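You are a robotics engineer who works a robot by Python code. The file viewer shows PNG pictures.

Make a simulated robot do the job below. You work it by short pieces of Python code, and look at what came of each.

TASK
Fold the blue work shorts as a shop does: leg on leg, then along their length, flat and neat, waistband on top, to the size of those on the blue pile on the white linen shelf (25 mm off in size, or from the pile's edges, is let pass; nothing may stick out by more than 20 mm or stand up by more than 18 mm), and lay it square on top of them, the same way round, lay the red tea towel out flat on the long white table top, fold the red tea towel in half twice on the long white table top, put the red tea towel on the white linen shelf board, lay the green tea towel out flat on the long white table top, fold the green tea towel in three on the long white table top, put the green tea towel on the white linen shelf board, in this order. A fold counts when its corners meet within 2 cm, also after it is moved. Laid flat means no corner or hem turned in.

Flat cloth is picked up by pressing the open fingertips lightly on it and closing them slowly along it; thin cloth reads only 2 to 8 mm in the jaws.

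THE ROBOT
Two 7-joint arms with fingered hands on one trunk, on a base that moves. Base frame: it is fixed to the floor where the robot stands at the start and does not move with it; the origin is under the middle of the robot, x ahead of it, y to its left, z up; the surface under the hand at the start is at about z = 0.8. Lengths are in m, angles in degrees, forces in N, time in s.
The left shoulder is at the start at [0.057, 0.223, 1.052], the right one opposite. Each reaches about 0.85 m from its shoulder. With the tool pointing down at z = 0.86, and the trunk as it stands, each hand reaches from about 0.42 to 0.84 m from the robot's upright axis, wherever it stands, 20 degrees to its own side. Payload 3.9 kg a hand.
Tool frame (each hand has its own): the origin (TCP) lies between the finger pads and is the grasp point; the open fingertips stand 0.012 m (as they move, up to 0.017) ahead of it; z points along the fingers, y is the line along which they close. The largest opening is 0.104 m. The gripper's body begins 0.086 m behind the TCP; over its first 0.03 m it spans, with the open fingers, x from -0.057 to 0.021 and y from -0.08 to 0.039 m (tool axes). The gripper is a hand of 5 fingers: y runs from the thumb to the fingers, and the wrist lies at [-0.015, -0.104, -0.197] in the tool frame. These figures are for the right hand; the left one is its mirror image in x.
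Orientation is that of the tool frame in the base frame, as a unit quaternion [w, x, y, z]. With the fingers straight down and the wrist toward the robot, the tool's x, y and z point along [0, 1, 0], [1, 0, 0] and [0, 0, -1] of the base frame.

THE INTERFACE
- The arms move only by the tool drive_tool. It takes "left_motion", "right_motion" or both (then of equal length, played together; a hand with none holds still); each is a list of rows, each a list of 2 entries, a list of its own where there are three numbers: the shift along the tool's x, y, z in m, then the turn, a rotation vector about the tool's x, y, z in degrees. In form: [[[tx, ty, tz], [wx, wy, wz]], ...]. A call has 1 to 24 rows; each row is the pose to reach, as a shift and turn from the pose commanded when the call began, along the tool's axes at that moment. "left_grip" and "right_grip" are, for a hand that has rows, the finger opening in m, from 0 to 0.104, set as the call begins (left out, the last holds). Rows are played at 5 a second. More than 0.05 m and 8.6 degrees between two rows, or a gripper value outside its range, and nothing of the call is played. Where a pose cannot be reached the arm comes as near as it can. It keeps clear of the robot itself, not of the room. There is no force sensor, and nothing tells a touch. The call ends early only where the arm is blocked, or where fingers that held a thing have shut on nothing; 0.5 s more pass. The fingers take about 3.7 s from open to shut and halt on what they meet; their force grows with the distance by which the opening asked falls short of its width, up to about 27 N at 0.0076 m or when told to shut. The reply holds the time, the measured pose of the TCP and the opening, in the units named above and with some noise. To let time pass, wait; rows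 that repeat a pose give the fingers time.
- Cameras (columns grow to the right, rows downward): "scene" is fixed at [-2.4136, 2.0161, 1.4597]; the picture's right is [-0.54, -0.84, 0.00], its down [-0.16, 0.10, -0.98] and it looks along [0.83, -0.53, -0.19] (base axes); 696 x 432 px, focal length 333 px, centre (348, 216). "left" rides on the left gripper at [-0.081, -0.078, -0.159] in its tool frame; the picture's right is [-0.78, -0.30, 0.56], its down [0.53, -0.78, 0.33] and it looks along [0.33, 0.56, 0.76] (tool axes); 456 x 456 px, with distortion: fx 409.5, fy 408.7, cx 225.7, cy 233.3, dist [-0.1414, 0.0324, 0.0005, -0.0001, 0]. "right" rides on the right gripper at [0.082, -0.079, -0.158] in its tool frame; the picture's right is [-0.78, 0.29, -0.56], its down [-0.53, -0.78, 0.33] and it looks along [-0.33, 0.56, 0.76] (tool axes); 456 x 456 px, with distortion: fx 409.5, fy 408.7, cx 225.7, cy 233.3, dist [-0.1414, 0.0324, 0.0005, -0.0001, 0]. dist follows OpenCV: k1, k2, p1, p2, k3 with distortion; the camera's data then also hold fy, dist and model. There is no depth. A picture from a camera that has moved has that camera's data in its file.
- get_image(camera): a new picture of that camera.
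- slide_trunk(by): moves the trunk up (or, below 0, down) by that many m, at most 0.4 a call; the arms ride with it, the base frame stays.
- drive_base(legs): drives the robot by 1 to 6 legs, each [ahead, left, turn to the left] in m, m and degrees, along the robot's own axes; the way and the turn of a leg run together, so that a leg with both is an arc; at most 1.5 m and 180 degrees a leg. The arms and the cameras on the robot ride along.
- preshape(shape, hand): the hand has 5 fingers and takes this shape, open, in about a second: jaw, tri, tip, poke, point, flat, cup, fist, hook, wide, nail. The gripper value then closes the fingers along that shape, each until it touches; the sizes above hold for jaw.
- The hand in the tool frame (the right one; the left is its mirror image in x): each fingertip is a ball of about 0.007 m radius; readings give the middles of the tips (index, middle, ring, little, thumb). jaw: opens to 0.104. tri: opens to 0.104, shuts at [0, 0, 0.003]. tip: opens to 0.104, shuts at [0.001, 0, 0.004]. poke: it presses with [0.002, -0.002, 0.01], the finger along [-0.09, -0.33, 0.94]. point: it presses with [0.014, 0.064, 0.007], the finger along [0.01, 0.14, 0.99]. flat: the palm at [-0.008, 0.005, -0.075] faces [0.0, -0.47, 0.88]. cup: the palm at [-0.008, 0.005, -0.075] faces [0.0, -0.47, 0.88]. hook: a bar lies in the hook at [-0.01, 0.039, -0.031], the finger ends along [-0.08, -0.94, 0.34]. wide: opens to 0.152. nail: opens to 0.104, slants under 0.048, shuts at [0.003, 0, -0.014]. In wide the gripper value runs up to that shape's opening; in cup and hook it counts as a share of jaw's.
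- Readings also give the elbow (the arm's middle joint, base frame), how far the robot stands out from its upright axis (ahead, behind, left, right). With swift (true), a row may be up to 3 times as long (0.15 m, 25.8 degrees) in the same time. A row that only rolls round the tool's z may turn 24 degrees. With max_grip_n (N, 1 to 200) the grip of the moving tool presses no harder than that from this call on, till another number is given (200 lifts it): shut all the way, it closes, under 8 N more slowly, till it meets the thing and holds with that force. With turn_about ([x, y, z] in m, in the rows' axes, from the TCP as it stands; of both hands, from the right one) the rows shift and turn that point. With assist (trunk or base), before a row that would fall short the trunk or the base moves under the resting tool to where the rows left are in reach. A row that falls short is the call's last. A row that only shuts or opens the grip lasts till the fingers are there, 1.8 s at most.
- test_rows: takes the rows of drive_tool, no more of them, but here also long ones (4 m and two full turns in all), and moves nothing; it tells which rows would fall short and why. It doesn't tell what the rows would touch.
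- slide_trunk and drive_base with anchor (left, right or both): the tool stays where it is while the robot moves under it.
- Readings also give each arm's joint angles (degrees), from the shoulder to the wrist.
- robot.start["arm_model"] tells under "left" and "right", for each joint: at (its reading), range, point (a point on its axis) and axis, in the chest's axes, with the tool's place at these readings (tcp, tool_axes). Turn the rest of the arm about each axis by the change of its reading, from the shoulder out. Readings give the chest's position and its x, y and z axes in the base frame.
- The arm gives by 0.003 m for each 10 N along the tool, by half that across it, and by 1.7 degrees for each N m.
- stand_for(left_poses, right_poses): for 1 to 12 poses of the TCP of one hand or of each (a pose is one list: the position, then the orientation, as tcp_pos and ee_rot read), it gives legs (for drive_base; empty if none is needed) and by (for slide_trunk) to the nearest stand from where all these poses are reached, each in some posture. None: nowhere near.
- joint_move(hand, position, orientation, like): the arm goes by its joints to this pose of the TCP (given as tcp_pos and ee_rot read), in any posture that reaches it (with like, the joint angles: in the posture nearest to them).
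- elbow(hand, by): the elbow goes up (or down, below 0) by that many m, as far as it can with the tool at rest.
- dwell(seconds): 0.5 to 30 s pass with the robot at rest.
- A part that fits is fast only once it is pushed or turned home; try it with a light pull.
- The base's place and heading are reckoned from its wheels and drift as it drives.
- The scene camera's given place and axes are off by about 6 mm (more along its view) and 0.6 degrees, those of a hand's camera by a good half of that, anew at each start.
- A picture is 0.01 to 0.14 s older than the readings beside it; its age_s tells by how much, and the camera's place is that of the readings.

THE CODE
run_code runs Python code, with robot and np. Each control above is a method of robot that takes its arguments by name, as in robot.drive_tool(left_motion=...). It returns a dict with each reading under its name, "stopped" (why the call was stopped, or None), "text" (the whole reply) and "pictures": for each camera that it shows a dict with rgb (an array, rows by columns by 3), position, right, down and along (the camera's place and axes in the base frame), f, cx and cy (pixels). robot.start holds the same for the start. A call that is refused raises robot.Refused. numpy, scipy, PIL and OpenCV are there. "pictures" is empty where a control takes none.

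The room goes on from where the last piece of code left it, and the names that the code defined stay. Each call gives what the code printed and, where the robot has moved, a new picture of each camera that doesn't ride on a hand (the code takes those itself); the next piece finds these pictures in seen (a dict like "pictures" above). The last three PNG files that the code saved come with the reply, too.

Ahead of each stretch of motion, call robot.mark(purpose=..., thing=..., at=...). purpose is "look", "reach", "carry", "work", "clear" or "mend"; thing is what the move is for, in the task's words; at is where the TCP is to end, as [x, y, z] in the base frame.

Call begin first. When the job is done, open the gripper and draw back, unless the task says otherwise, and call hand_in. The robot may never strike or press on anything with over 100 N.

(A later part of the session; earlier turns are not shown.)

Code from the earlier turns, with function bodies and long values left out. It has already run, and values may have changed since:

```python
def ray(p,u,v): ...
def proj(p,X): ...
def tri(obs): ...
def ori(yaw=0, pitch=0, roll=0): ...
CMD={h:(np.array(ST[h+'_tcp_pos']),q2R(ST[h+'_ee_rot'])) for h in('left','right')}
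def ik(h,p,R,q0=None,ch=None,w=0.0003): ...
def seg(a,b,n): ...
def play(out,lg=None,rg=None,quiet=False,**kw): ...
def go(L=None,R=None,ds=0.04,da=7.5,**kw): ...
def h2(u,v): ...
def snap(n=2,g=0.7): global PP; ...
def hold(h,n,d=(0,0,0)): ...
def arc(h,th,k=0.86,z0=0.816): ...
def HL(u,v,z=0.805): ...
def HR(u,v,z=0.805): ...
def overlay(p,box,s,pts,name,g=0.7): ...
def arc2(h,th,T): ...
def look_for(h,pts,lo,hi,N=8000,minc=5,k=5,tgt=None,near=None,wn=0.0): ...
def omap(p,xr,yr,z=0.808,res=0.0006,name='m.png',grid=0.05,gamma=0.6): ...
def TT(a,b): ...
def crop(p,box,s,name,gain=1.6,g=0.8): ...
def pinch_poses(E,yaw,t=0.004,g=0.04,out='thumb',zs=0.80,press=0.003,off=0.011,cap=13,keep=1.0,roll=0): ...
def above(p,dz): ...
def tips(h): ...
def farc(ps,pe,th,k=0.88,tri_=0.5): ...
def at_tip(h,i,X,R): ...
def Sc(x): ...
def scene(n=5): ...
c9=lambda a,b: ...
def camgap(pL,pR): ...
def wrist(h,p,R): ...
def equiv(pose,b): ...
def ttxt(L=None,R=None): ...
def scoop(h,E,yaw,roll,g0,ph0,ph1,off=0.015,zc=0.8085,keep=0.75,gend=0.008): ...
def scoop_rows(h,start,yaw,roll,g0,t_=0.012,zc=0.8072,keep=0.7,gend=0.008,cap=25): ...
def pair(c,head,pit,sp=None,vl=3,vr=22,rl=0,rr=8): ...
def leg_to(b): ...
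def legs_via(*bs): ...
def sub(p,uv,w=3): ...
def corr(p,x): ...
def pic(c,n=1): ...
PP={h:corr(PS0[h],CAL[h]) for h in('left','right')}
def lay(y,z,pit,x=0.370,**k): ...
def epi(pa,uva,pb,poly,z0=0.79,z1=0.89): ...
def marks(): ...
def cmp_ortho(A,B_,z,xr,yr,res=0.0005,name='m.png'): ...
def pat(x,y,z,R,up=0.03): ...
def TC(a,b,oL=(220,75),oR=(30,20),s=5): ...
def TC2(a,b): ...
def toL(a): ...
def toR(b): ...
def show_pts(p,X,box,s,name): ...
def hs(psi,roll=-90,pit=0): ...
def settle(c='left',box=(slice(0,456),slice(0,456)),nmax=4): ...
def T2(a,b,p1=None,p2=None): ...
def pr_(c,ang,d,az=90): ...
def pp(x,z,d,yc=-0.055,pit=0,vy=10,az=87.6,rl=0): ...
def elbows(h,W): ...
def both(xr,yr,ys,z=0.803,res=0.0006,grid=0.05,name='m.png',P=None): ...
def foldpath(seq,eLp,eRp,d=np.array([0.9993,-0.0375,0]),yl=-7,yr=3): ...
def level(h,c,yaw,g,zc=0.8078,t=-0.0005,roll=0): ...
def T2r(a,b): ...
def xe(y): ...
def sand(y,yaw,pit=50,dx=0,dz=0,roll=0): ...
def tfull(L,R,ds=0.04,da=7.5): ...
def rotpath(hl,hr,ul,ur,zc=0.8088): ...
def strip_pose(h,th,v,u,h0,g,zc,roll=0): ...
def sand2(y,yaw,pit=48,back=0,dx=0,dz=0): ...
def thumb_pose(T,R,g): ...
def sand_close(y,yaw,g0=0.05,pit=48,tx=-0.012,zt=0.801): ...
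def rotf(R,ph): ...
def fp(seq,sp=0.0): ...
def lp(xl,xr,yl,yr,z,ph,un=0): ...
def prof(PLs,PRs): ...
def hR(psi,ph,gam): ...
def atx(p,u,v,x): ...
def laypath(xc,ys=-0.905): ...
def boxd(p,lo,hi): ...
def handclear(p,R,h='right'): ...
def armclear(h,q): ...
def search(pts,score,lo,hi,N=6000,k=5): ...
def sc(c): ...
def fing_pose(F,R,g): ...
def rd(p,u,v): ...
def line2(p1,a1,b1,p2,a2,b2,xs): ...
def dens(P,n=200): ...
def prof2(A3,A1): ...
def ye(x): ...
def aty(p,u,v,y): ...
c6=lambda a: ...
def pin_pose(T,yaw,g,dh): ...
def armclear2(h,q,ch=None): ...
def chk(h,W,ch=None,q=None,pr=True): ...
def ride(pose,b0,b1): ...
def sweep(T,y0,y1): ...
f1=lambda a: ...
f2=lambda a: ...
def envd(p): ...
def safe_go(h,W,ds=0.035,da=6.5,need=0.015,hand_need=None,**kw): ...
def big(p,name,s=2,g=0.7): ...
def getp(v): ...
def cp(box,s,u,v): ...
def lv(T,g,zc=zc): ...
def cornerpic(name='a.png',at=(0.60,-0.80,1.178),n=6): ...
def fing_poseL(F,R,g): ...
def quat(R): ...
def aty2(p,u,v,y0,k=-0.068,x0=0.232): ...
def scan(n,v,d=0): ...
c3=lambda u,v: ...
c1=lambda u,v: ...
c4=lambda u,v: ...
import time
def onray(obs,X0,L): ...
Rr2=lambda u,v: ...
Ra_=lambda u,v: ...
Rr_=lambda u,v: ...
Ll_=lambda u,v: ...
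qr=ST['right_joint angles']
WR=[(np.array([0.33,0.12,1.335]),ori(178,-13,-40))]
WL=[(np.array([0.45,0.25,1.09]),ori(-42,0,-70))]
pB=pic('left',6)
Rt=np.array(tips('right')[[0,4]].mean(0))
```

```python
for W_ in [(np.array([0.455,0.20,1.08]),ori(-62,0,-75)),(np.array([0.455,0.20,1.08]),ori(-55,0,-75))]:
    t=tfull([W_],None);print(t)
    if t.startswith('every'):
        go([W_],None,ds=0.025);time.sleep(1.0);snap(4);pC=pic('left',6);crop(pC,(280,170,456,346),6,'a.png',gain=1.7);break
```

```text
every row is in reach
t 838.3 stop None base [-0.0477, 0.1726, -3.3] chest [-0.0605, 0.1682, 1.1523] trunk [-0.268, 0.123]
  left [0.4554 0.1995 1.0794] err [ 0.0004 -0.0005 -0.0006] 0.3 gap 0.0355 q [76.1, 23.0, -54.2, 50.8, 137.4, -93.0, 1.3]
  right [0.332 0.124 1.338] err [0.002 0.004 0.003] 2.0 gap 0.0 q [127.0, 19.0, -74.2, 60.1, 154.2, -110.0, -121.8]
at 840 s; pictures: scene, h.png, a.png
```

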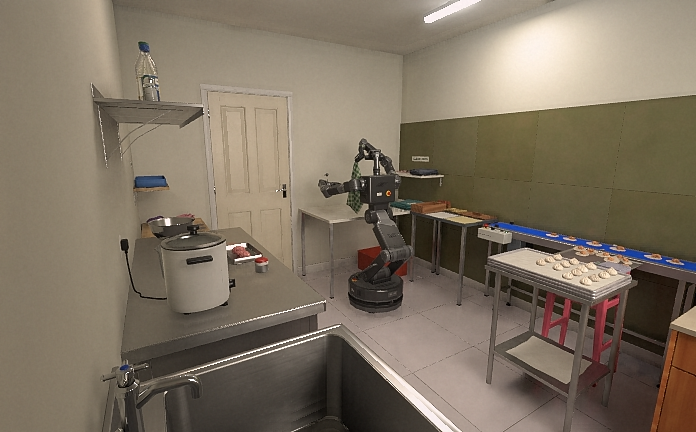

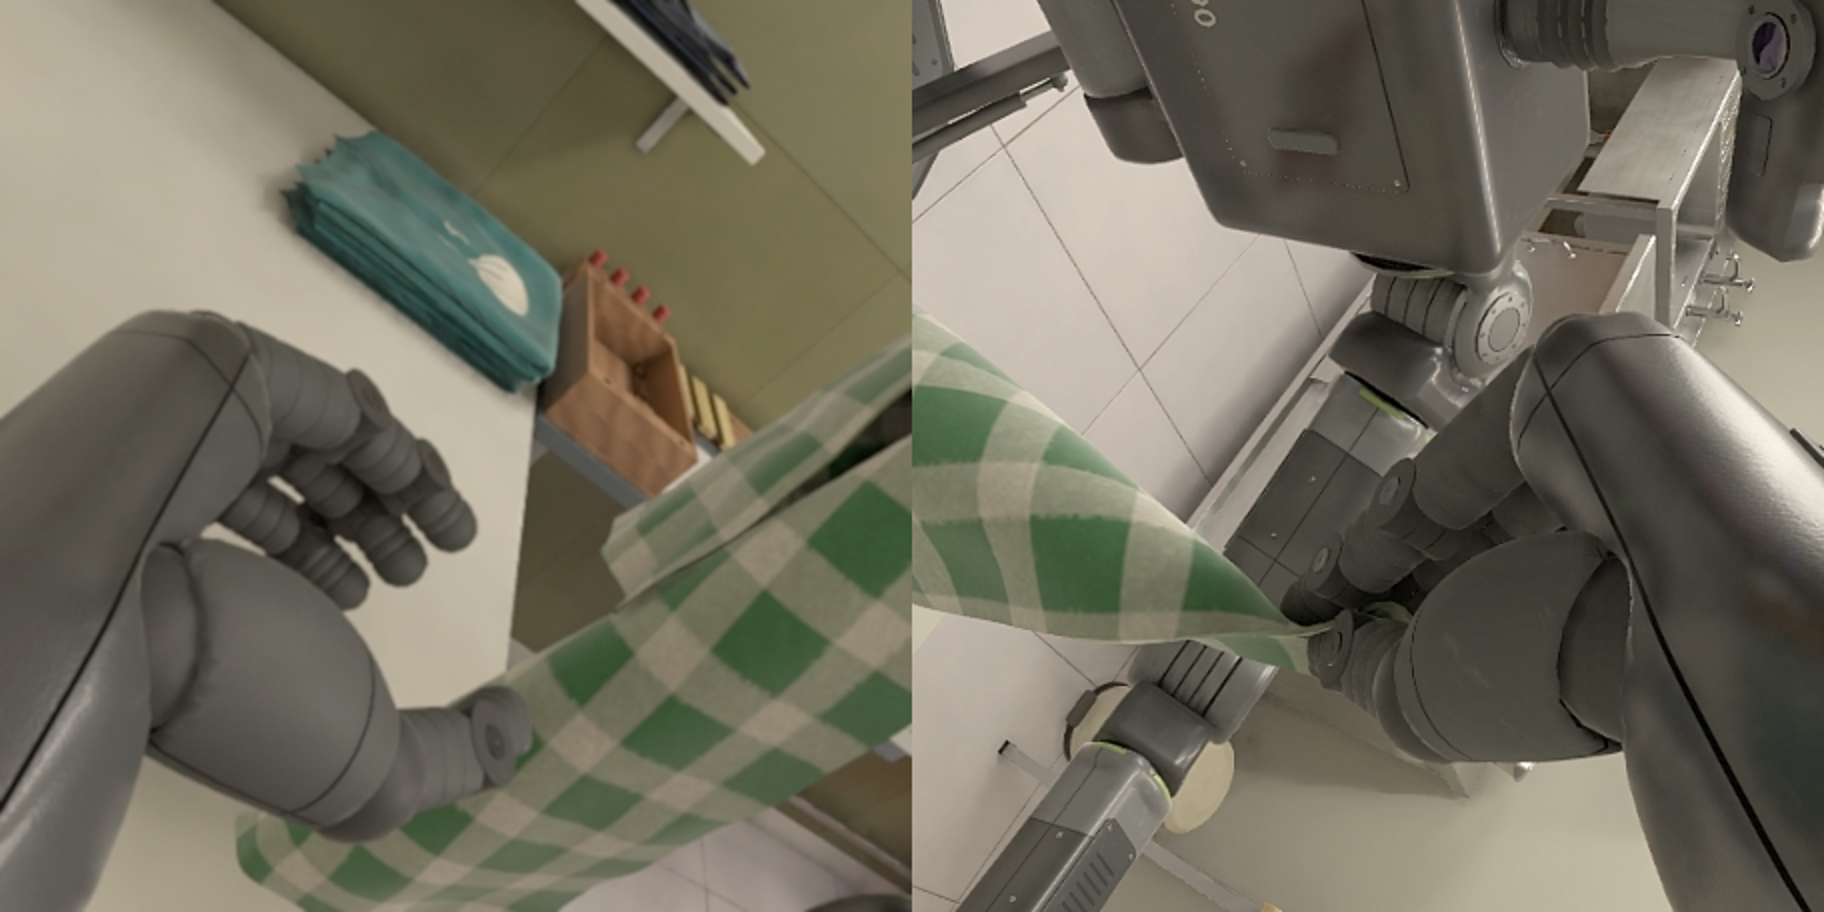

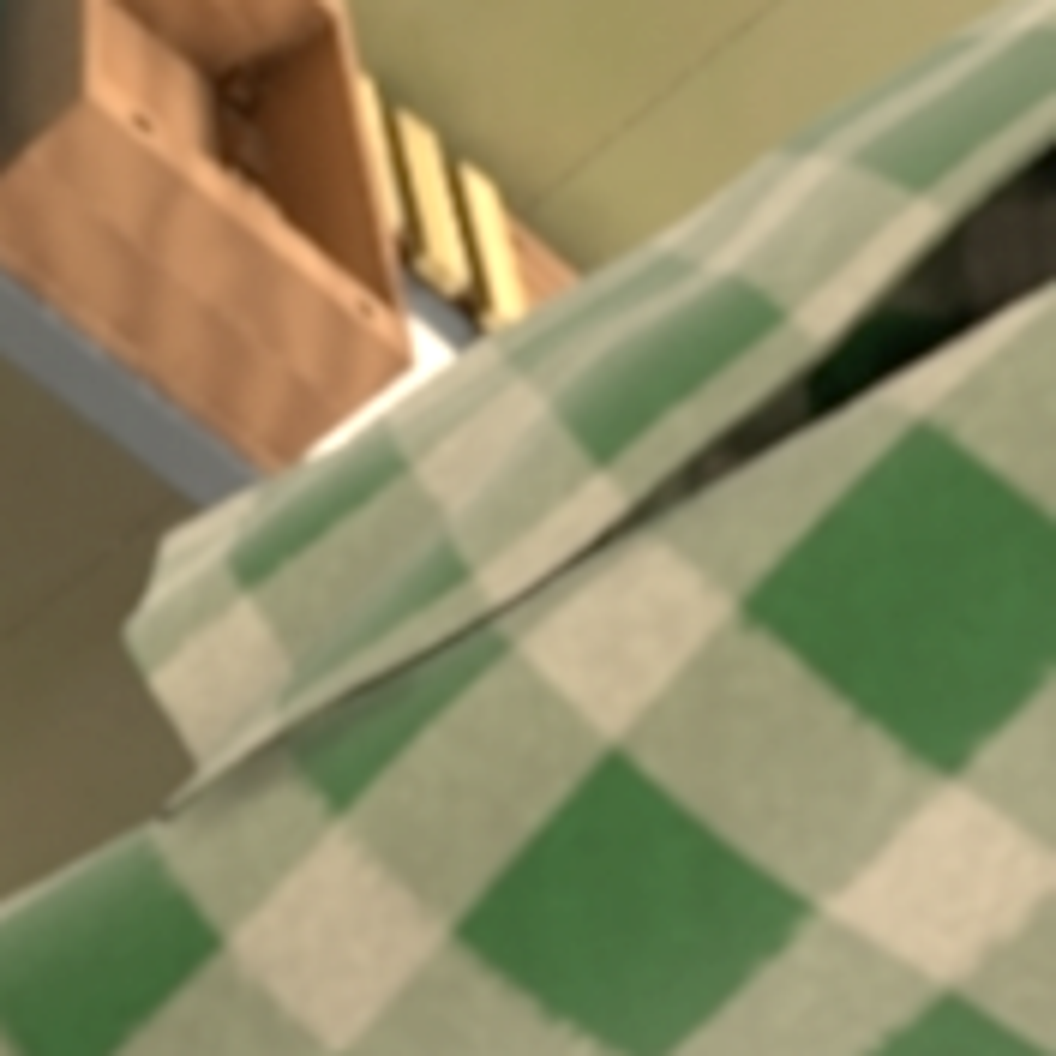

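```python
bB=(300,190,456,346);bC=(280,170,456,346)
K_,e=tri([(pB,*cp(bB,6,185,648)),(pC,*cp(bC,6,165,810))]);print('corner',K_,e,np.linalg.norm(K_-Rt))
for nm,a,b in [('long hem bulge',(238,570),(150,675)),('main green tip',(545,570),(615,748)),('main green L',(395,735),(455,935)),('main green R',(718,742),(812,908)),('main grn2 L',(672,462),(745,607)),('main grn2 top',(855,300),(920,422)),('main green near sil',(320,628),(340,812)),('hem white/green',(340,540),(280,712)),('hem2',(495,480),(490,608)),('hem3',(615,385),(630,503)),('flap green',(335,520),(250,590))]:
    X,e=tri([(pB,*cp(bB,6,*a)),(pC,*cp(bC,6,*b))]);print(nm,X.round(4),e)
print(pC['position'])
```

```text
corner [0.38718136 0.14965452 1.07069266] [0.0003, 0.0003] 0.27077434221180174
long hem bulge [0.381  0.1199 1.0655] [0.0004, 0.0004]
main green tip [0.3764 0.1678 1.117 ] [0.0, 0.0]
main green L [0.3741 0.1741 1.0946] [0.0002, 0.0002]
main green R [0.3556 0.1777 1.1207] [0.0001, 0.0001]
main grn2 L [0.3747 0.1606 1.1324] [0.0005, 0.0005]
main grn2 top [0.3732 0.1523 1.1542] [0.0001, 0.0001]
main green near sil [0.3835 0.1612 1.0906] [0.0003, 0.0003]
hem white/green [0.3837 0.1428 1.0878] [0.0027, 0.0027]
hem2 [0.378  0.1428 1.1091] [0.0002, 0.0002]
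hem3 [0.3783 0.143  1.1271] [0.0, 0.0]
flap green [0.3754 0.111  1.0765] [0.0005, 0.0005]
[0.53059909 0.33087809 1.19858519]
at 840 s; pictures: none, as the robot has not moved
```

```python
W_=(np.array([0.435,0.185,1.155]),ori(-50,0,-75))
t=tfull([W_],None);print(t)
if t.startswith('every'):
    robot.mark(purpose='reach',thing='green tea towel',at=[0.385,0.135,1.085])
    go([W_],None,ds=0.025);time.sleep(0.8);snap(4);pD=pic('left',6);bD=(230,150,456,376);crop(pD,bD,4,'a.png',gain=1.7)
    print(tips('left'))
```

```text
every row is in reach
t 840.9 stop None base [-0.0477, 0.1726, -3.3] chest [-0.0607, 0.1684, 1.1525] trunk [-0.268, 0.123]
  left [0.4355 0.1843 1.1545] err [ 0.0005 -0.0007 -0.0005] 0.2 gap 0.0355 q [77.3, 33.2, -53.0, 74.4, 137.1, -73.3, 18.7]
  right [0.3323 0.1242 1.3378] err [0.0023 0.0042 0.0028] 2.0 gap 0.0 q [126.9, 19.0, -74.3, 60.0, 154.2, -110.0, -121.9]
[[0.447  0.163  1.1593]
 [0.4499 0.1653 1.1422]
 [0.4572 0.1702 1.1288]
 [0.4697 0.178  1.1175]
 [0.4175 0.2008 1.1536]]
at 841 s; pictures: scene, h.png, a.png
```

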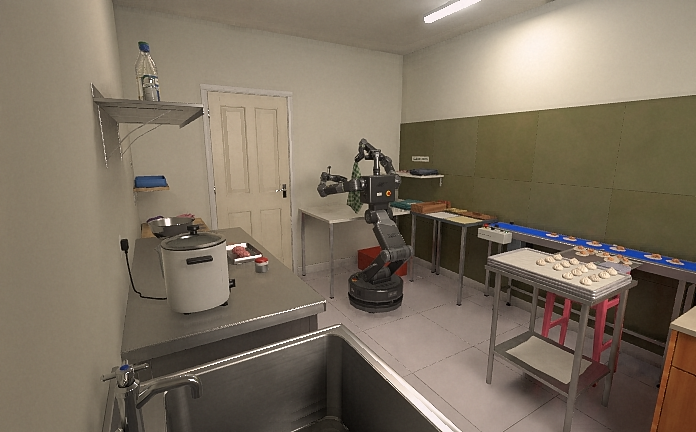

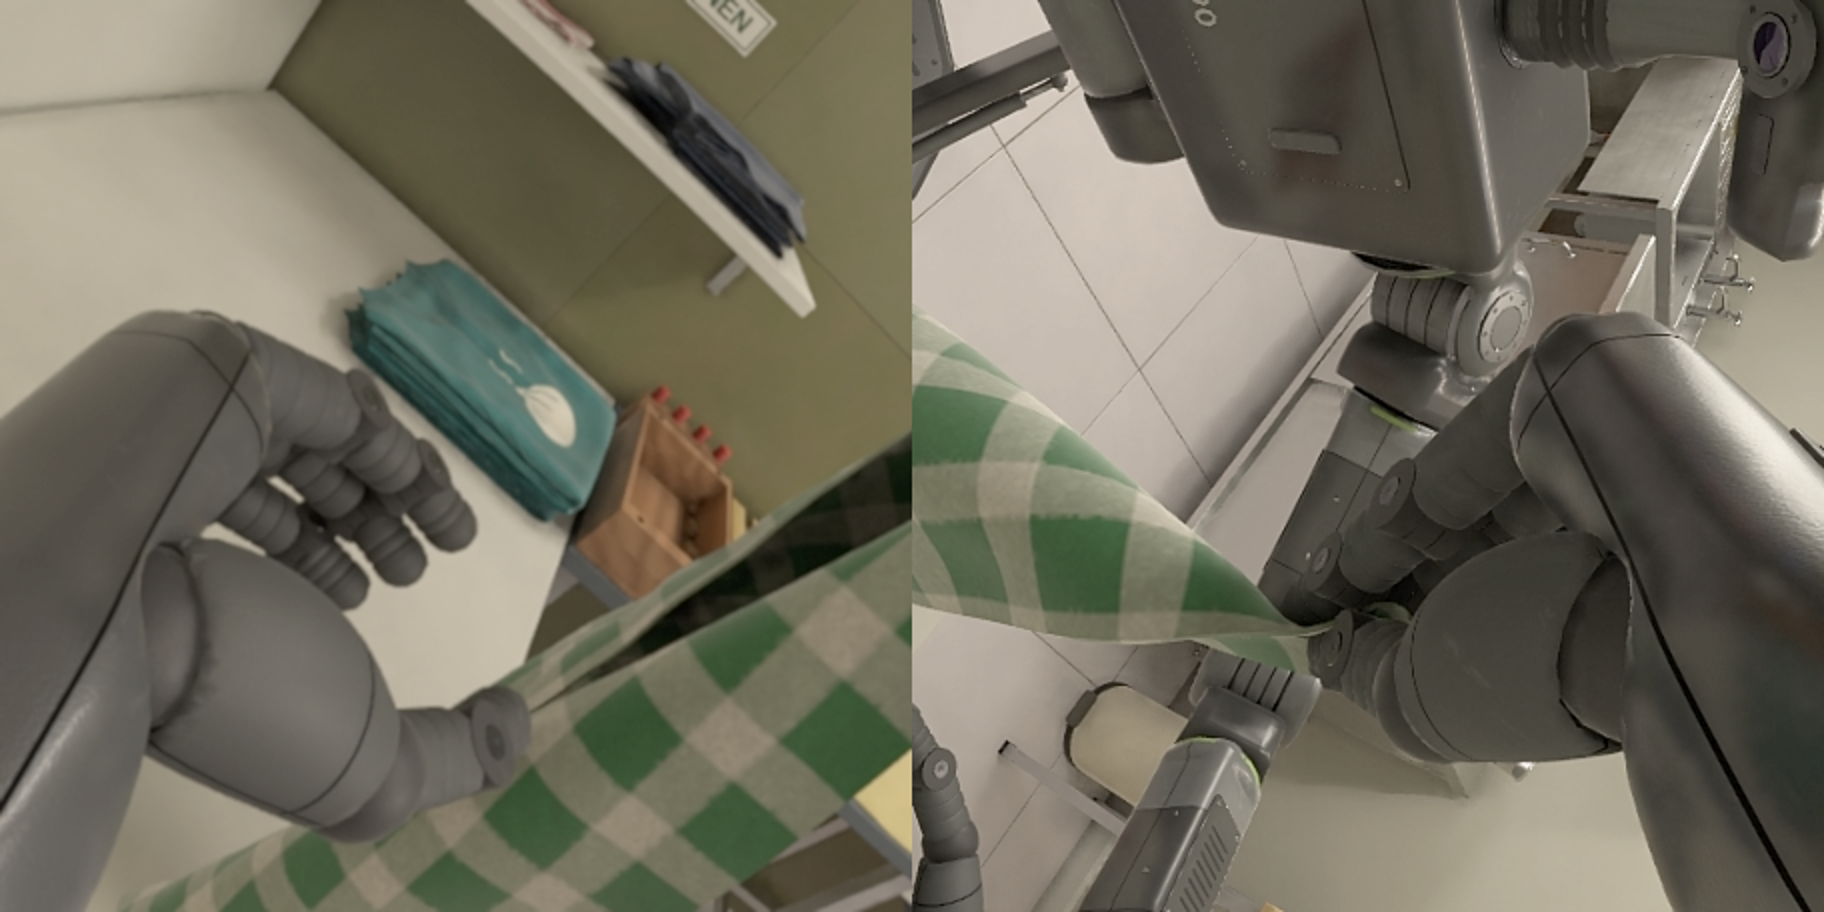

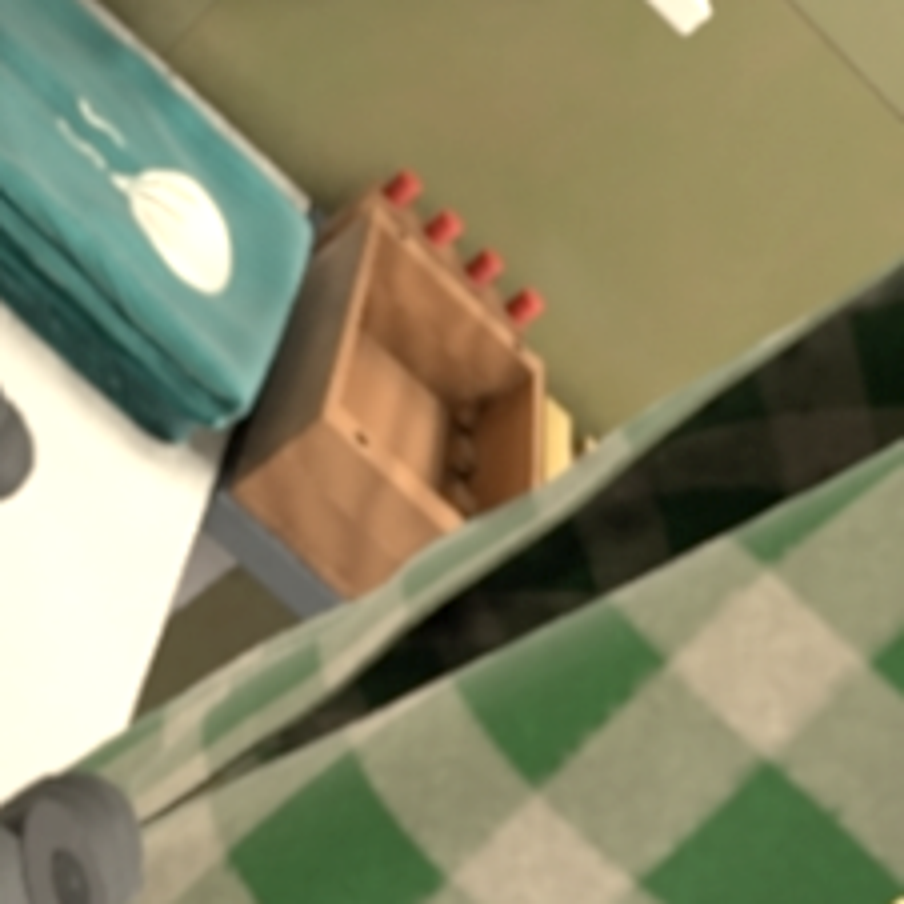

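```python
def curve_tri(p1,c1,p2,c2):
    out=[]
    c2=np.array(c2);T=np.linspace(0,len(c2)-1,300);C2=np.c_[np.interp(T,range(len(c2)),c2[:,0]),np.interp(T,range(len(c2)),c2[:,1])]
    for a in c1:
        r_=[tri([(p1,*a),(p2,*b)]) for b in C2];i=int(np.argmin([np.linalg.norm(np.cross(ray(p1,*a),x[0]-np.array(p1['position']))) for x in r_]));out.append((r_[i][0].round(4),r_[i][1],i))
    return out
hD=[cp(bD,4,*a) for a in [(145,822),(220,770),(320,700),(410,630),(560,522),(650,440),(760,365),(850,300),(904,268)]]
hC=[cp(bC,6,*a) for a in [(490,608),(630,503),(825,350),(940,225),(1056,140)]]
hB=[cp(bB,6,*a) for a in [(495,480),(615,385),(830,240),(936,140)]]
for o in curve_tri(pC,hC,pD,hD):print('C',o)
for o in curve_tri(pB,hB,pD,hD):print('B',o)
# rays of hem/fold in D against distance from right grip
o=np.array(pD['position'])
for nm,a in [('hem',(410,630)),('hem',(560,522)),('hem',(650,440)),('hem',(760,365)),('hem',(904,268)),('fold',(455,682)),('fold',(615,598)),('fold',(740,532)),('fold',(904,440))]:
    r_=ray(pD,*cp(bD,4,*a));print(nm,a,[ (o+r_*(y-o[1])/r_[1]).round(3).tolist() for y in(0.145,0.135,0.125,0.115)])
print(o)
```

```text
C (array([0.3763, 0.1403, 1.1079]), [0.0003, 0.0003], 0)
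C (array([0.3778, 0.1423, 1.1269]), [0.0, 0.0], 36)
C (array([0.3774, 0.1411, 1.1506]), [0.0, 0.0], 79)
C (array([0.3725, 0.1306, 1.1645]), [0.0, 0.0], 116)
C (array([0.3743, 0.1335, 1.1779]), [0.0001, 0.0001], 131)
B (array([0.3771, 0.1409, 1.1086]), [0.0003, 0.0003], 0)
B (array([0.3783, 0.1431, 1.1271]), [0.0, 0.0], 35)
B (array([0.3705, 0.1278, 1.1501]), [0.0, 0.0], 94)
B (array([0.3738, 0.133 , 1.1666]), [0.0, 0.0], 117)
hem (410, 630) [[0.38, 0.145, 1.169], [0.375, 0.135, 1.164], [0.369, 0.125, 1.158], [0.364, 0.115, 1.152]]
hem (560, 522) [[0.381, 0.145, 1.196], [0.375, 0.135, 1.192], [0.37, 0.125, 1.188], [0.364, 0.115, 1.184]]
hem (650, 440) [[0.383, 0.145, 1.213], [0.377, 0.135, 1.21], [0.372, 0.125, 1.206], [0.366, 0.115, 1.203]]
hem (760, 365) [[0.382, 0.145, 1.229], [0.376, 0.135, 1.227], [0.371, 0.125, 1.224], [0.366, 0.115, 1.222]]
hem (904, 268) [[0.381, 0.145, 1.249], [0.375, 0.135, 1.248], [0.37, 0.125, 1.247], [0.364, 0.115, 1.245]]
fold (455, 682) [[0.37, 0.145, 1.168], [0.364, 0.135, 1.162], [0.357, 0.125, 1.156], [0.351, 0.115, 1.151]]
fold (615, 598) [[0.367, 0.145, 1.194], [0.36, 0.135, 1.189], [0.354, 0.125, 1.185], [0.348, 0.115, 1.181]]
fold (740, 532) [[0.364, 0.145, 1.212], [0.358, 0.135, 1.209], [0.351, 0.125, 1.205], [0.345, 0.115, 1.202]]
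fold (904, 440) [[0.362, 0.145, 1.235], [0.355, 0.135, 1.233], [0.349, 0.125, 1.231], [0.342, 0.115, 1.229]]
[0.48137519 0.32861523 1.27377475]
at 841 s; pictures: none, as the robot has not moved
```

```python
Rg=ori(-58,0,-78);gg=0.0355
Ts=[(0.396,0.154,1.198),(0.371,0.138,1.196),(0.355,0.124,1.194)]
WL=[thumb_pose(T,Rg,gg) for T in Ts]
t=tfull(WL+[thumb_pose((0.372,0.128,1.088),Rg,gg)],None);print(t)
if t.startswith('every'):
    go(WL,None,ds=[0.025,0.012,0.008]);time.sleep(0.5);snap(4);print(tips('left'))
```

```text
every row is in reach
t 843.2 stop None base [-0.0477, 0.1726, -3.3] chest [-0.0608, 0.168, 1.1525] trunk [-0.268, 0.123]
  left [0.3716 0.1019 1.1943] err [ 0.0005 -0.0018 -0.0003] 0.3 gap 0.0355 q [80.1, 25.2, -54.8, 81.3, 138.0, -67.6, 26.8]
  right [0.3319 0.1237 1.338 ] err [0.0019 0.0037 0.003 ] 2.0 gap 0.0 q [127.0, 19.0, -74.3, 60.1, 154.2, -110.0, -121.9]
[[0.3802 0.0793 1.1992]
 [0.3826 0.0808 1.1821]
 [0.3898 0.0842 1.1682]
 [0.4028 0.0899 1.156 ]
 [0.3561 0.1207 1.1936]]
at 846 s; pictures: scene, h.png
```

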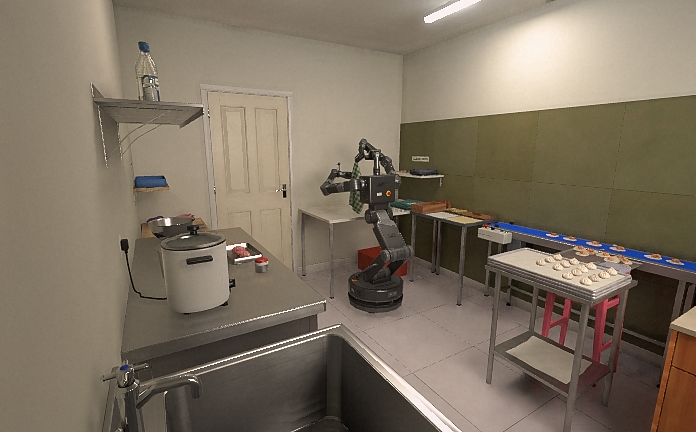

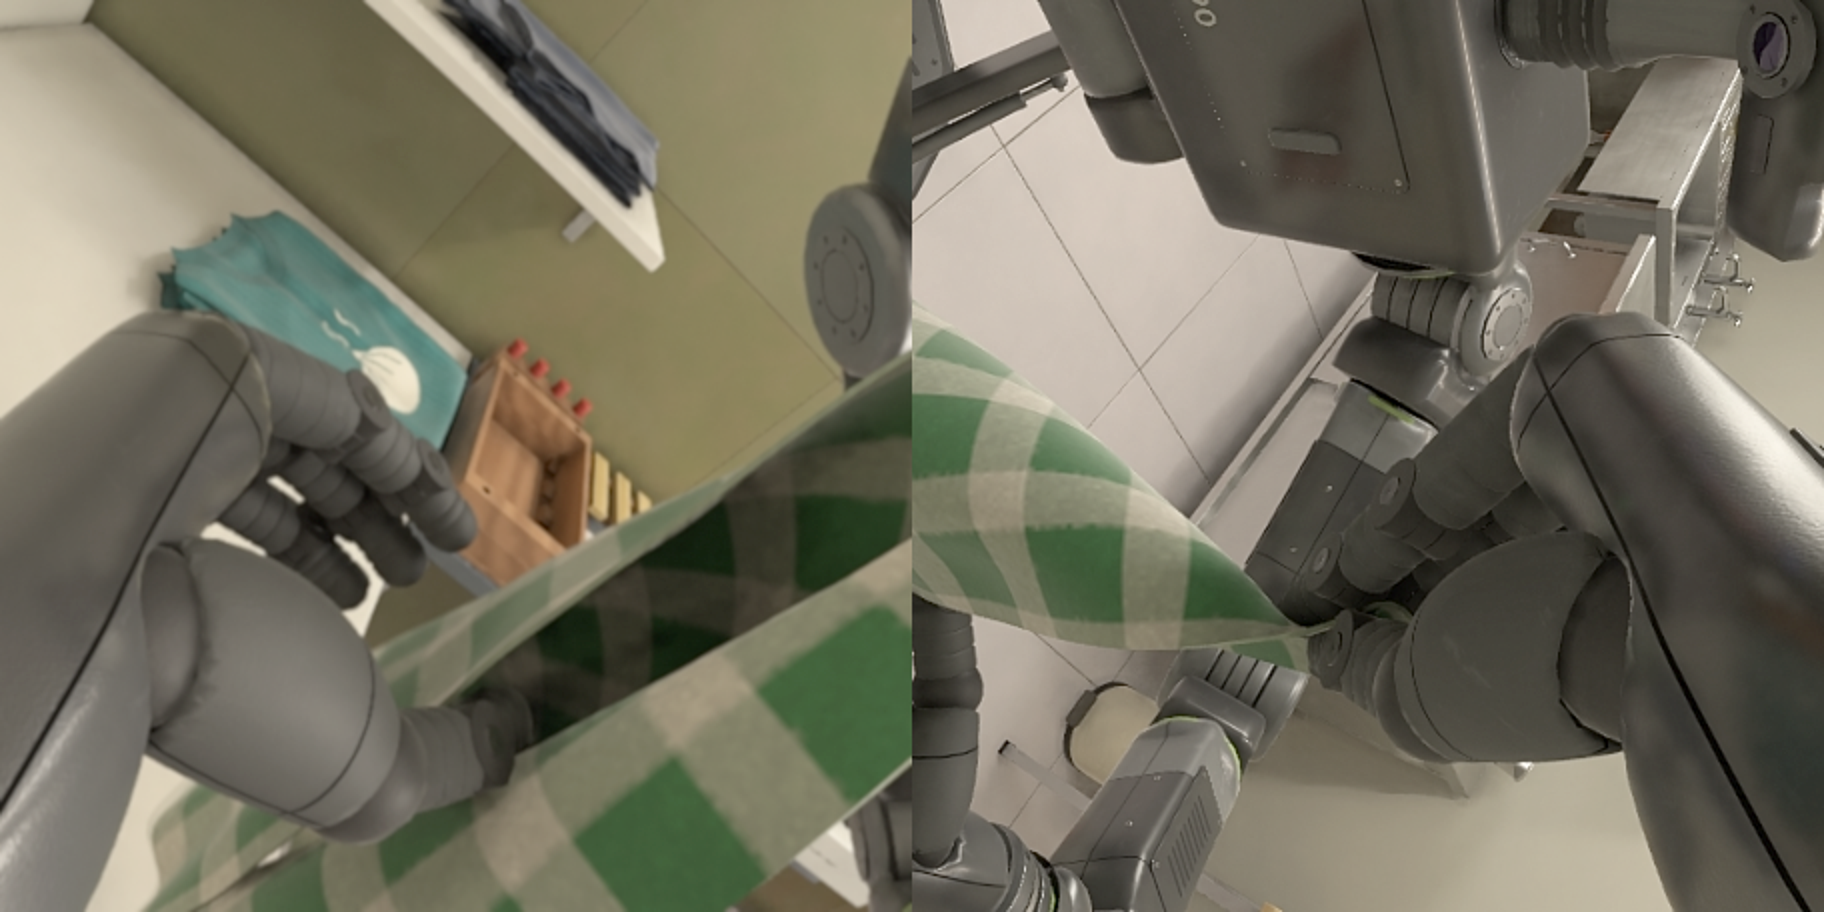

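```python
pE=pic('left',4)
Ts=[(0.354,0.121,1.155),(0.362,0.124,1.105)]
WL=[thumb_pose(T,Rg,gg) for T in Ts]
go(WL,None,ds=0.012);time.sleep(0.5);snap(4);pF=pic('left',6);bF=(130,250,336,456);crop(pF,bF,5,'a.png',gain=1.9);print(tips('left'))
```

```text
t 847.9 stop None base [-0.0477, 0.1726, -3.3] chest [-0.061, 0.168, 1.1536] trunk [-0.268, 0.123]
  left [0.3791 0.1027 1.1055] err [ 0.001  -0.001  -0.0001] 0.3 gap 0.0355 q [70.8, 25.6, -56.4, 80.4, 135.9, -67.4, 17.3]
  right [0.332  0.1238 1.338 ] err [0.002  0.0038 0.003 ] 2.0 gap 0.0 q [126.8, 19.1, -74.3, 60.3, 154.2, -109.9, -121.9]
[[0.3877 0.0801 1.1104]
 [0.3901 0.0816 1.0933]
 [0.3973 0.085  1.0794]
 [0.4103 0.0907 1.0672]
 [0.3636 0.1215 1.1048]]
at 850 s; pictures: scene, h.png, a.png
```

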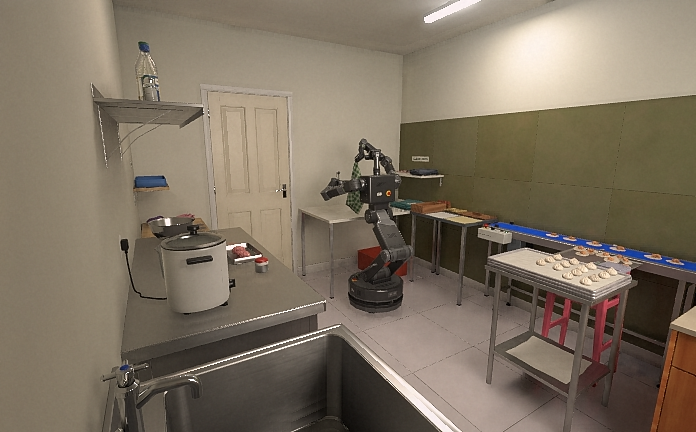

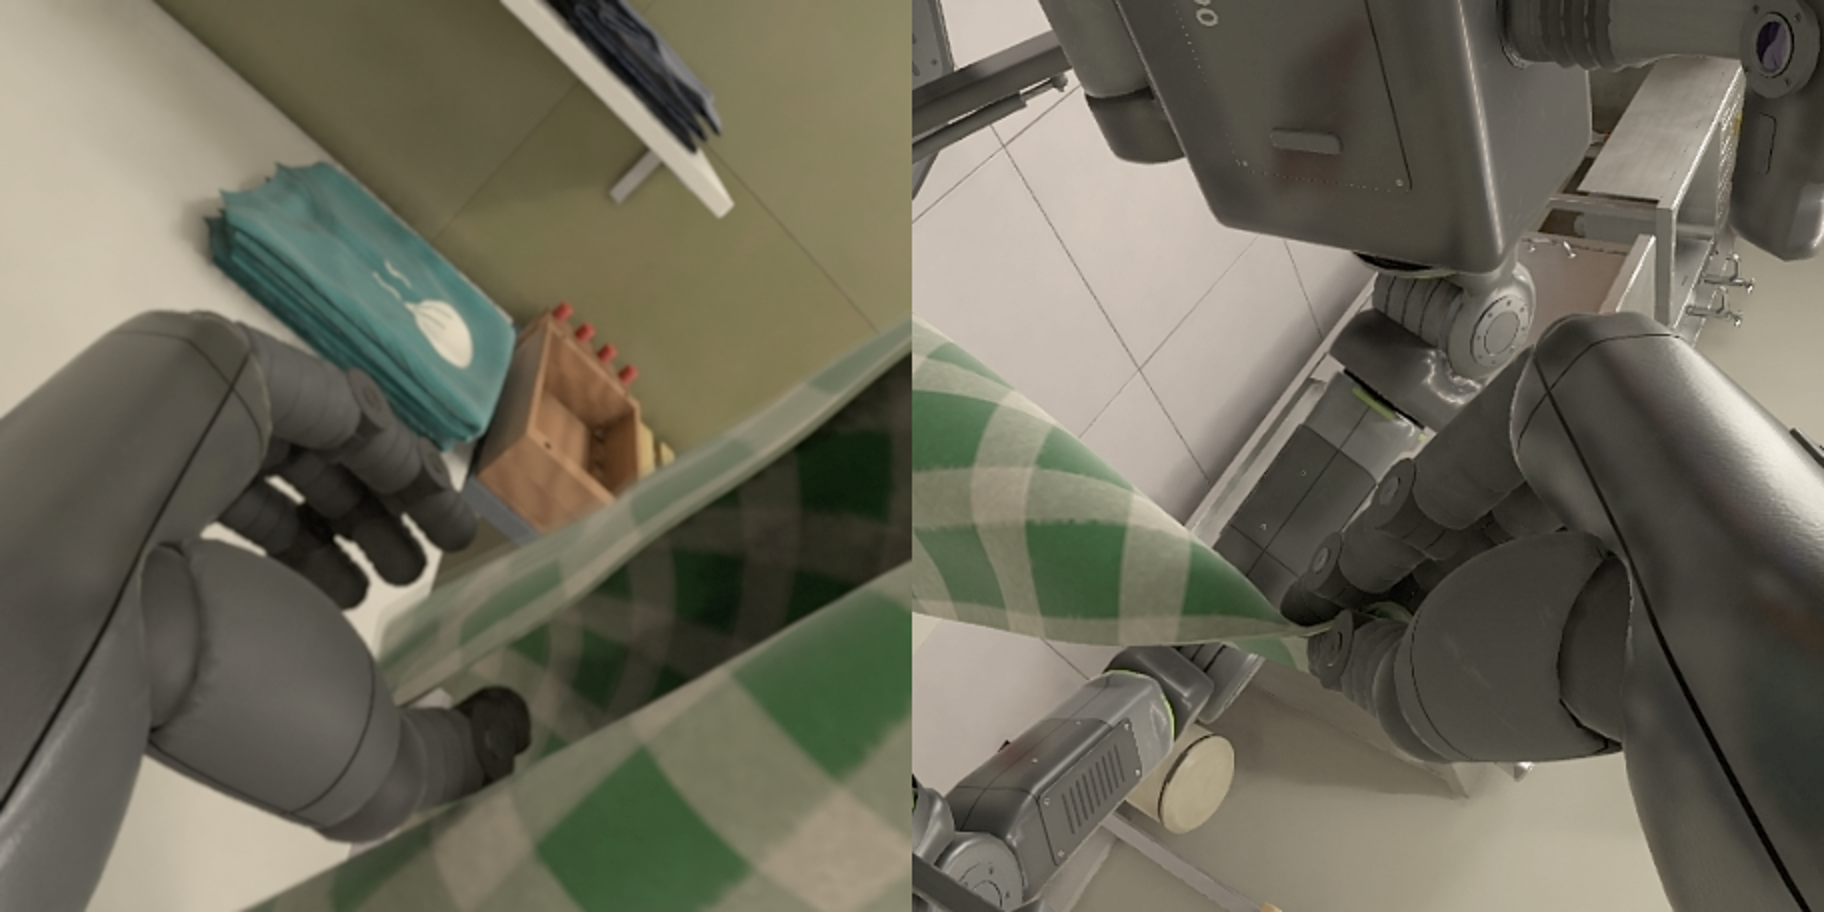

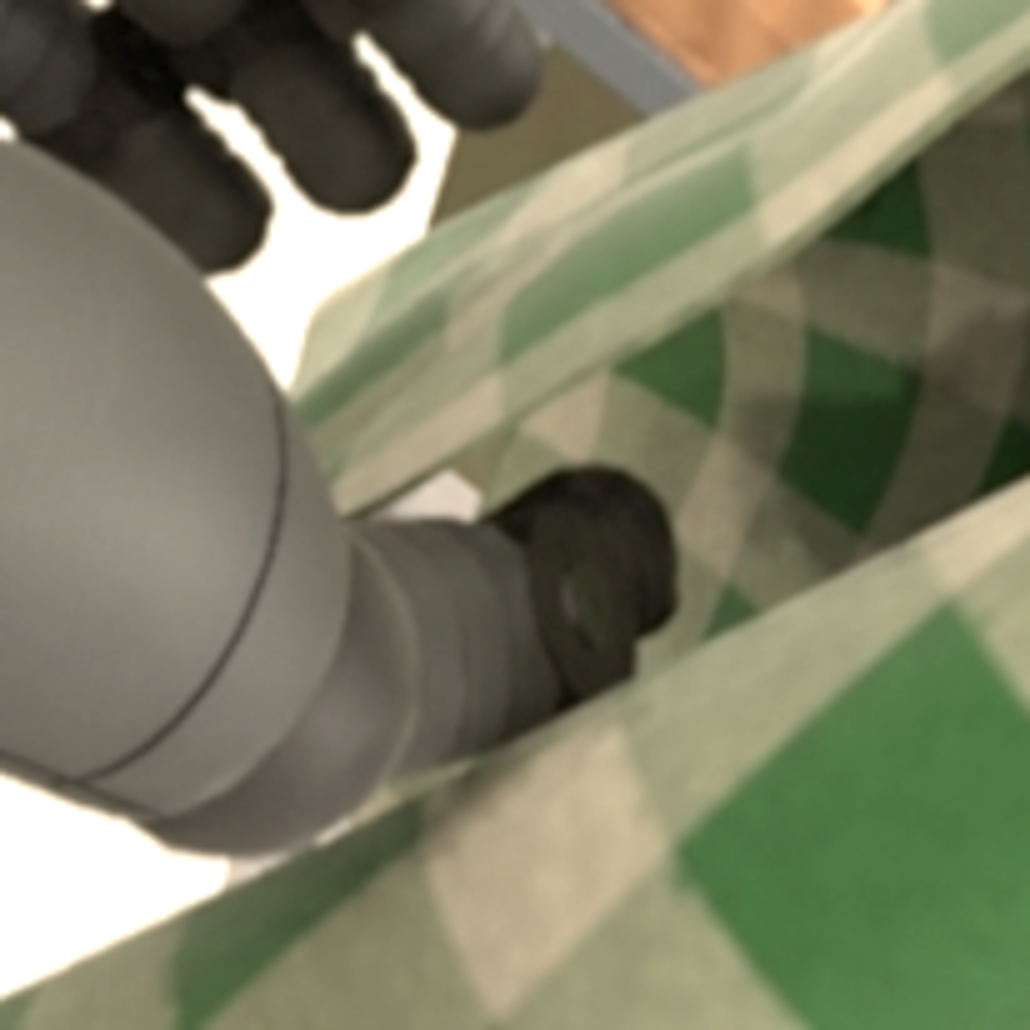

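```python
o=np.array(pF['position']);print(o)
for a in [(340,505),(505,408),(768,255),(950,115)]:
    r_=ray(pF,*cp(bF,5,*a));print(a,[(o+r_*(z-o[2])/r_[2]).round(3).tolist() for z in(1.088,1.109,1.127,1.15,1.167)])
for nm,X in [('corner',K_),('h2',(0.378,0.1428,1.109)),('h3',(0.378,0.143,1.127)),('bulge',(0.381,0.12,1.0655)),('flapgreen',(0.3754,0.111,1.0765))]:
    u,v=proj(pF,np.array([X]))[0];print(nm,((u+.5-bF[0])*5).round(),((v+.5-bF[1])*5).round())
```

```text
[0.45018319 0.24164845 1.2178383 ]
(340, 505) [[0.376, 0.118, 1.088], [0.388, 0.138, 1.109], [0.398, 0.155, 1.127], [0.411, 0.177, 1.15], [0.421, 0.193, 1.167]]
(505, 408) [[0.359, 0.094, 1.088], [0.374, 0.118, 1.109], [0.387, 0.139, 1.127], [0.403, 0.165, 1.15], [0.415, 0.184, 1.167]]
(768, 255) [[0.322, 0.041, 1.088], [0.343, 0.073, 1.109], [0.36, 0.101, 1.127], [0.383, 0.137, 1.15], [0.4, 0.163, 1.167]]
(950, 115) [[0.28, -0.026, 1.088], [0.308, 0.017, 1.109], [0.331, 0.054, 1.127], [0.361, 0.102, 1.15], [0.384, 0.137, 1.167]]
corner 45.0 812.0
h2 431.0 616.0
h3 589.0 515.0
bulge 155.0 593.0
flapgreen 287.0 502.0
at 850 s; pictures: none, as the robot has not moved
```

```python
W_=(np.array([0.389,0.127,1.086]),ori(-38,0,-80))
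print(tfull([W_],None))
go([W_],None,ds=0.008,da=5);time.sleep(0.3);snap(3)
```

```text
every row is in reach
t 851.4 stop None base [-0.0477, 0.1726, -3.3] chest [-0.0613, 0.1684, 1.1533] trunk [-0.268, 0.123]
  left [0.3894 0.1261 1.0856] err [ 0.0004 -0.0009 -0.0004] 0.2 gap 0.0355 q [64.2, 39.3, -57.3, 98.7, 129.1, -43.6, 26.5]
  right [0.332  0.1242 1.338 ] err [0.002  0.0042 0.003 ] 2.0 gap 0.0 q [126.8, 19.0, -74.3, 60.1, 154.2, -110.0, -122.0]
at 854 s; pictures: scene, h.png
```

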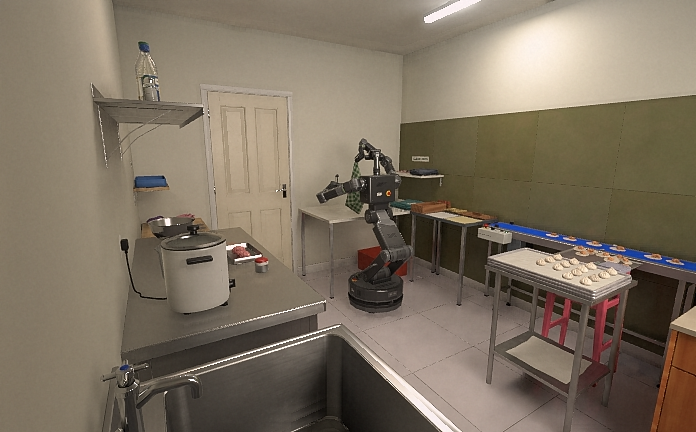

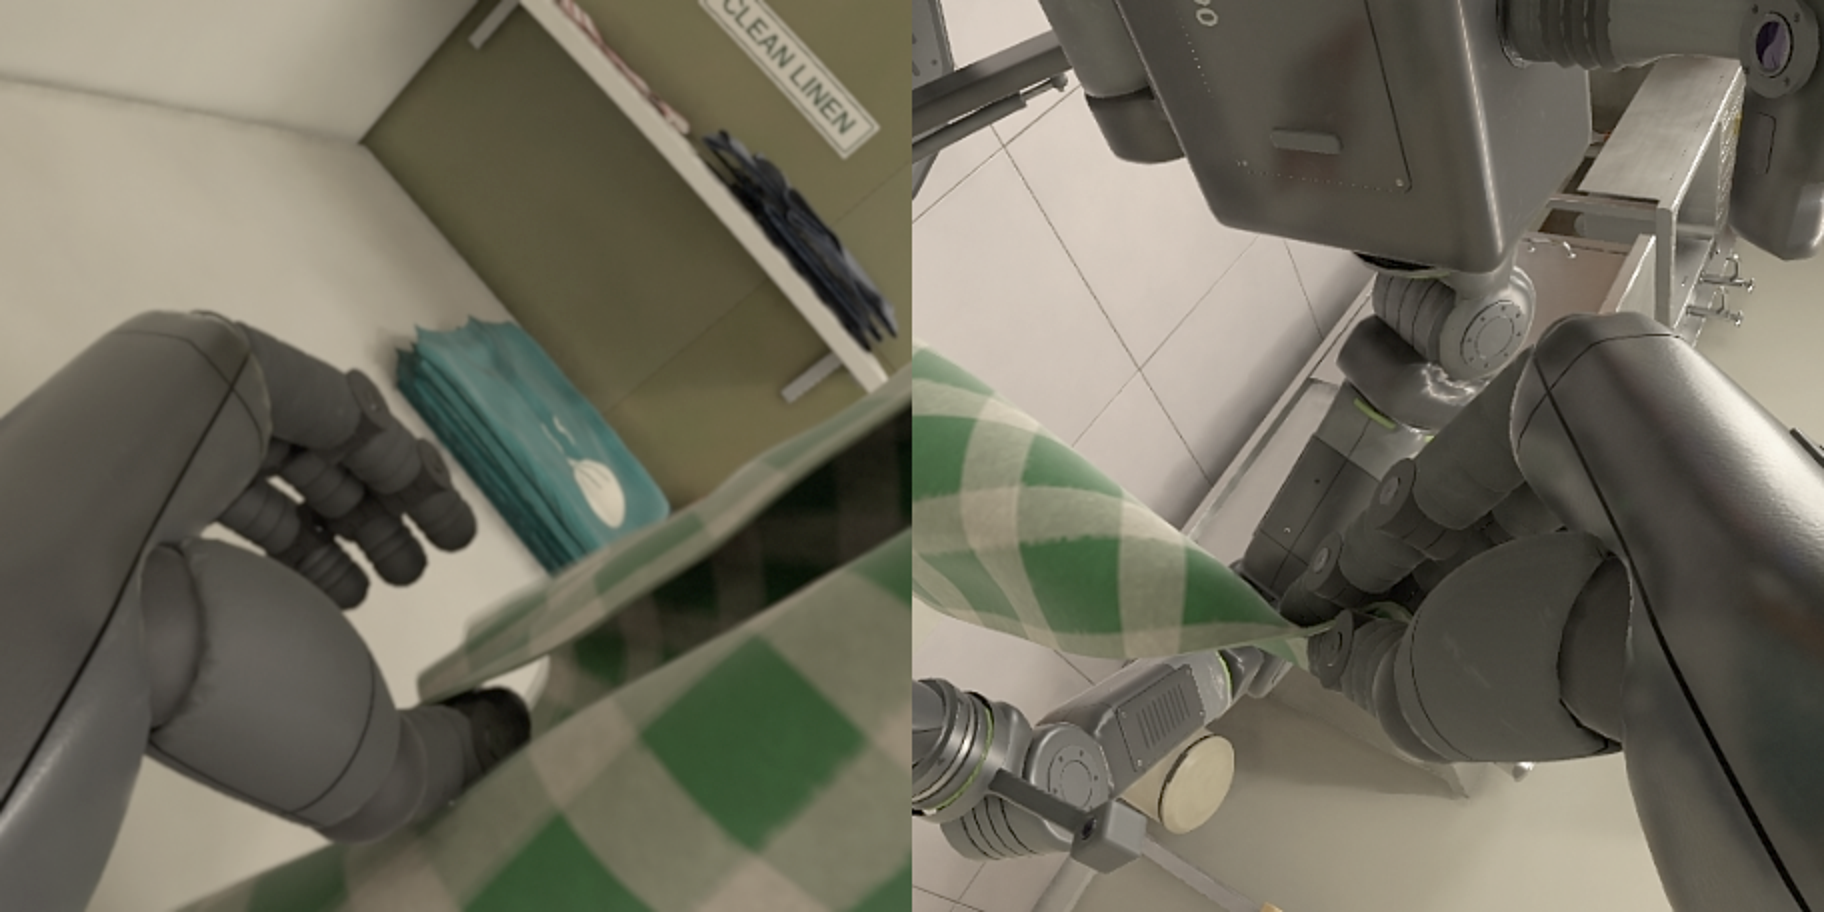

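```python
pG=pic('left',6);bG=(180,250,336,406);crop(pG,bG,6,'a.png',gain=1.9)
o=np.array(pG['position']);print(o)
for nm,a in [('corner',(420,692))]:
    r_=ray(pG,*h2(*a));print(nm,[(o+r_*(z-o[2])/r_[2]).round(3).tolist() for z in(1.066,1.071,1.076)])
print(tips('left'))
```

```text
[0.41055504 0.28445692 1.19361576]
corner [[0.377, 0.129, 1.066], [0.378, 0.135, 1.071], [0.38, 0.141, 1.076]]
[[0.4053 0.1079 1.0908]
 [0.4068 0.1096 1.0735]
 [0.4122 0.1149 1.0594]
 [0.4222 0.1244 1.0469]
 [0.3684 0.1385 1.0849]]
at 854 s; pictures: a.png
```

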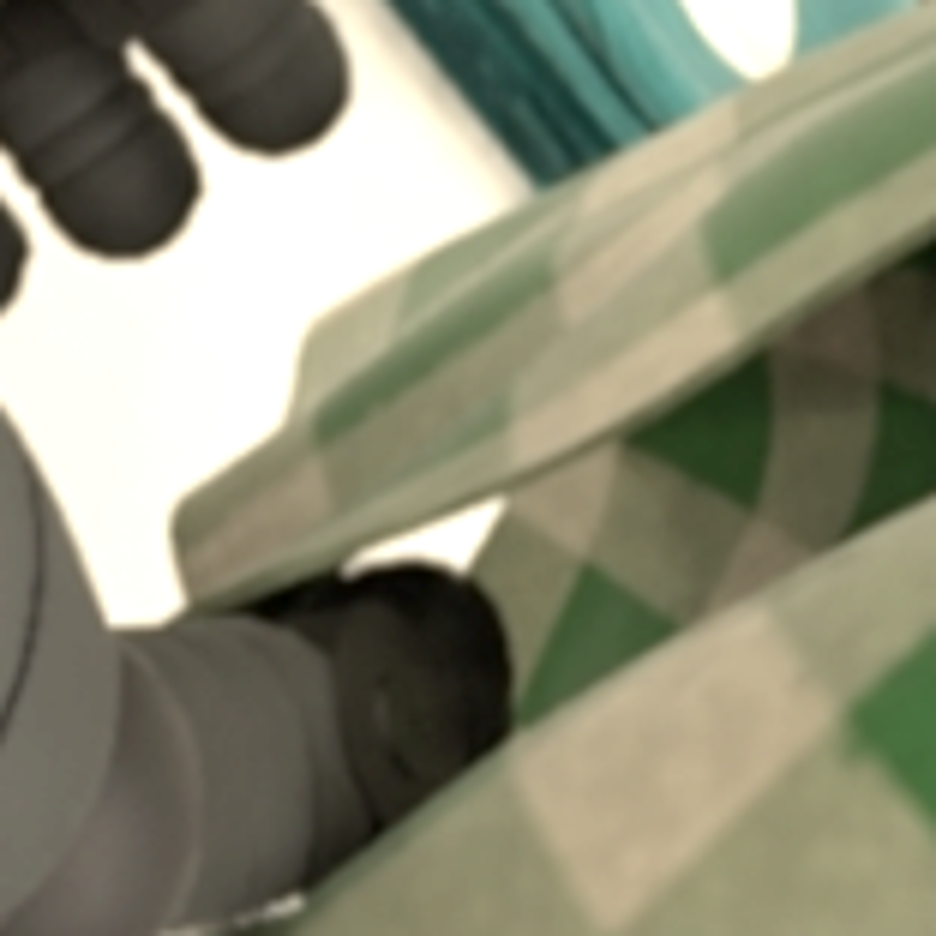

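```python
W_=(np.array([0.383,0.119,1.087]),ori(-42,0,-80))
play({'left':seg(CMD['left'],W_,3)},lg=0.02);time.sleep(0.6);snap(3);pG=pic('left',6);bG=(150,230,306,386);crop(pG,bG,6,'a.png',gain=1.9);print(tips('left'))
```

```text
t 854.9 stop None base [-0.0477, 0.1726, -3.3] chest [-0.0612, 0.1684, 1.1533] trunk [-0.268, 0.123]
  left [0.3832 0.1181 1.0868] err [ 0.0002 -0.0009 -0.0002] 0.2 gap 0.0187 q [64.6, 36.5, -56.9, 96.0, 130.7, -47.8, 24.6]
  right [0.332  0.1242 1.3379] err [0.002  0.0042 0.0029] 2.0 gap 0.0 q [126.8, 19.1, -74.3, 60.2, 154.2, -110.0, -121.9]
[[0.3911 0.1043 1.0923]
 [0.3923 0.1058 1.0746]
 [0.3965 0.1124 1.0606]
 [0.4078 0.1223 1.0468]
 [0.3733 0.1257 1.0881]]
at 857 s; pictures: scene, h.png, a.png
```

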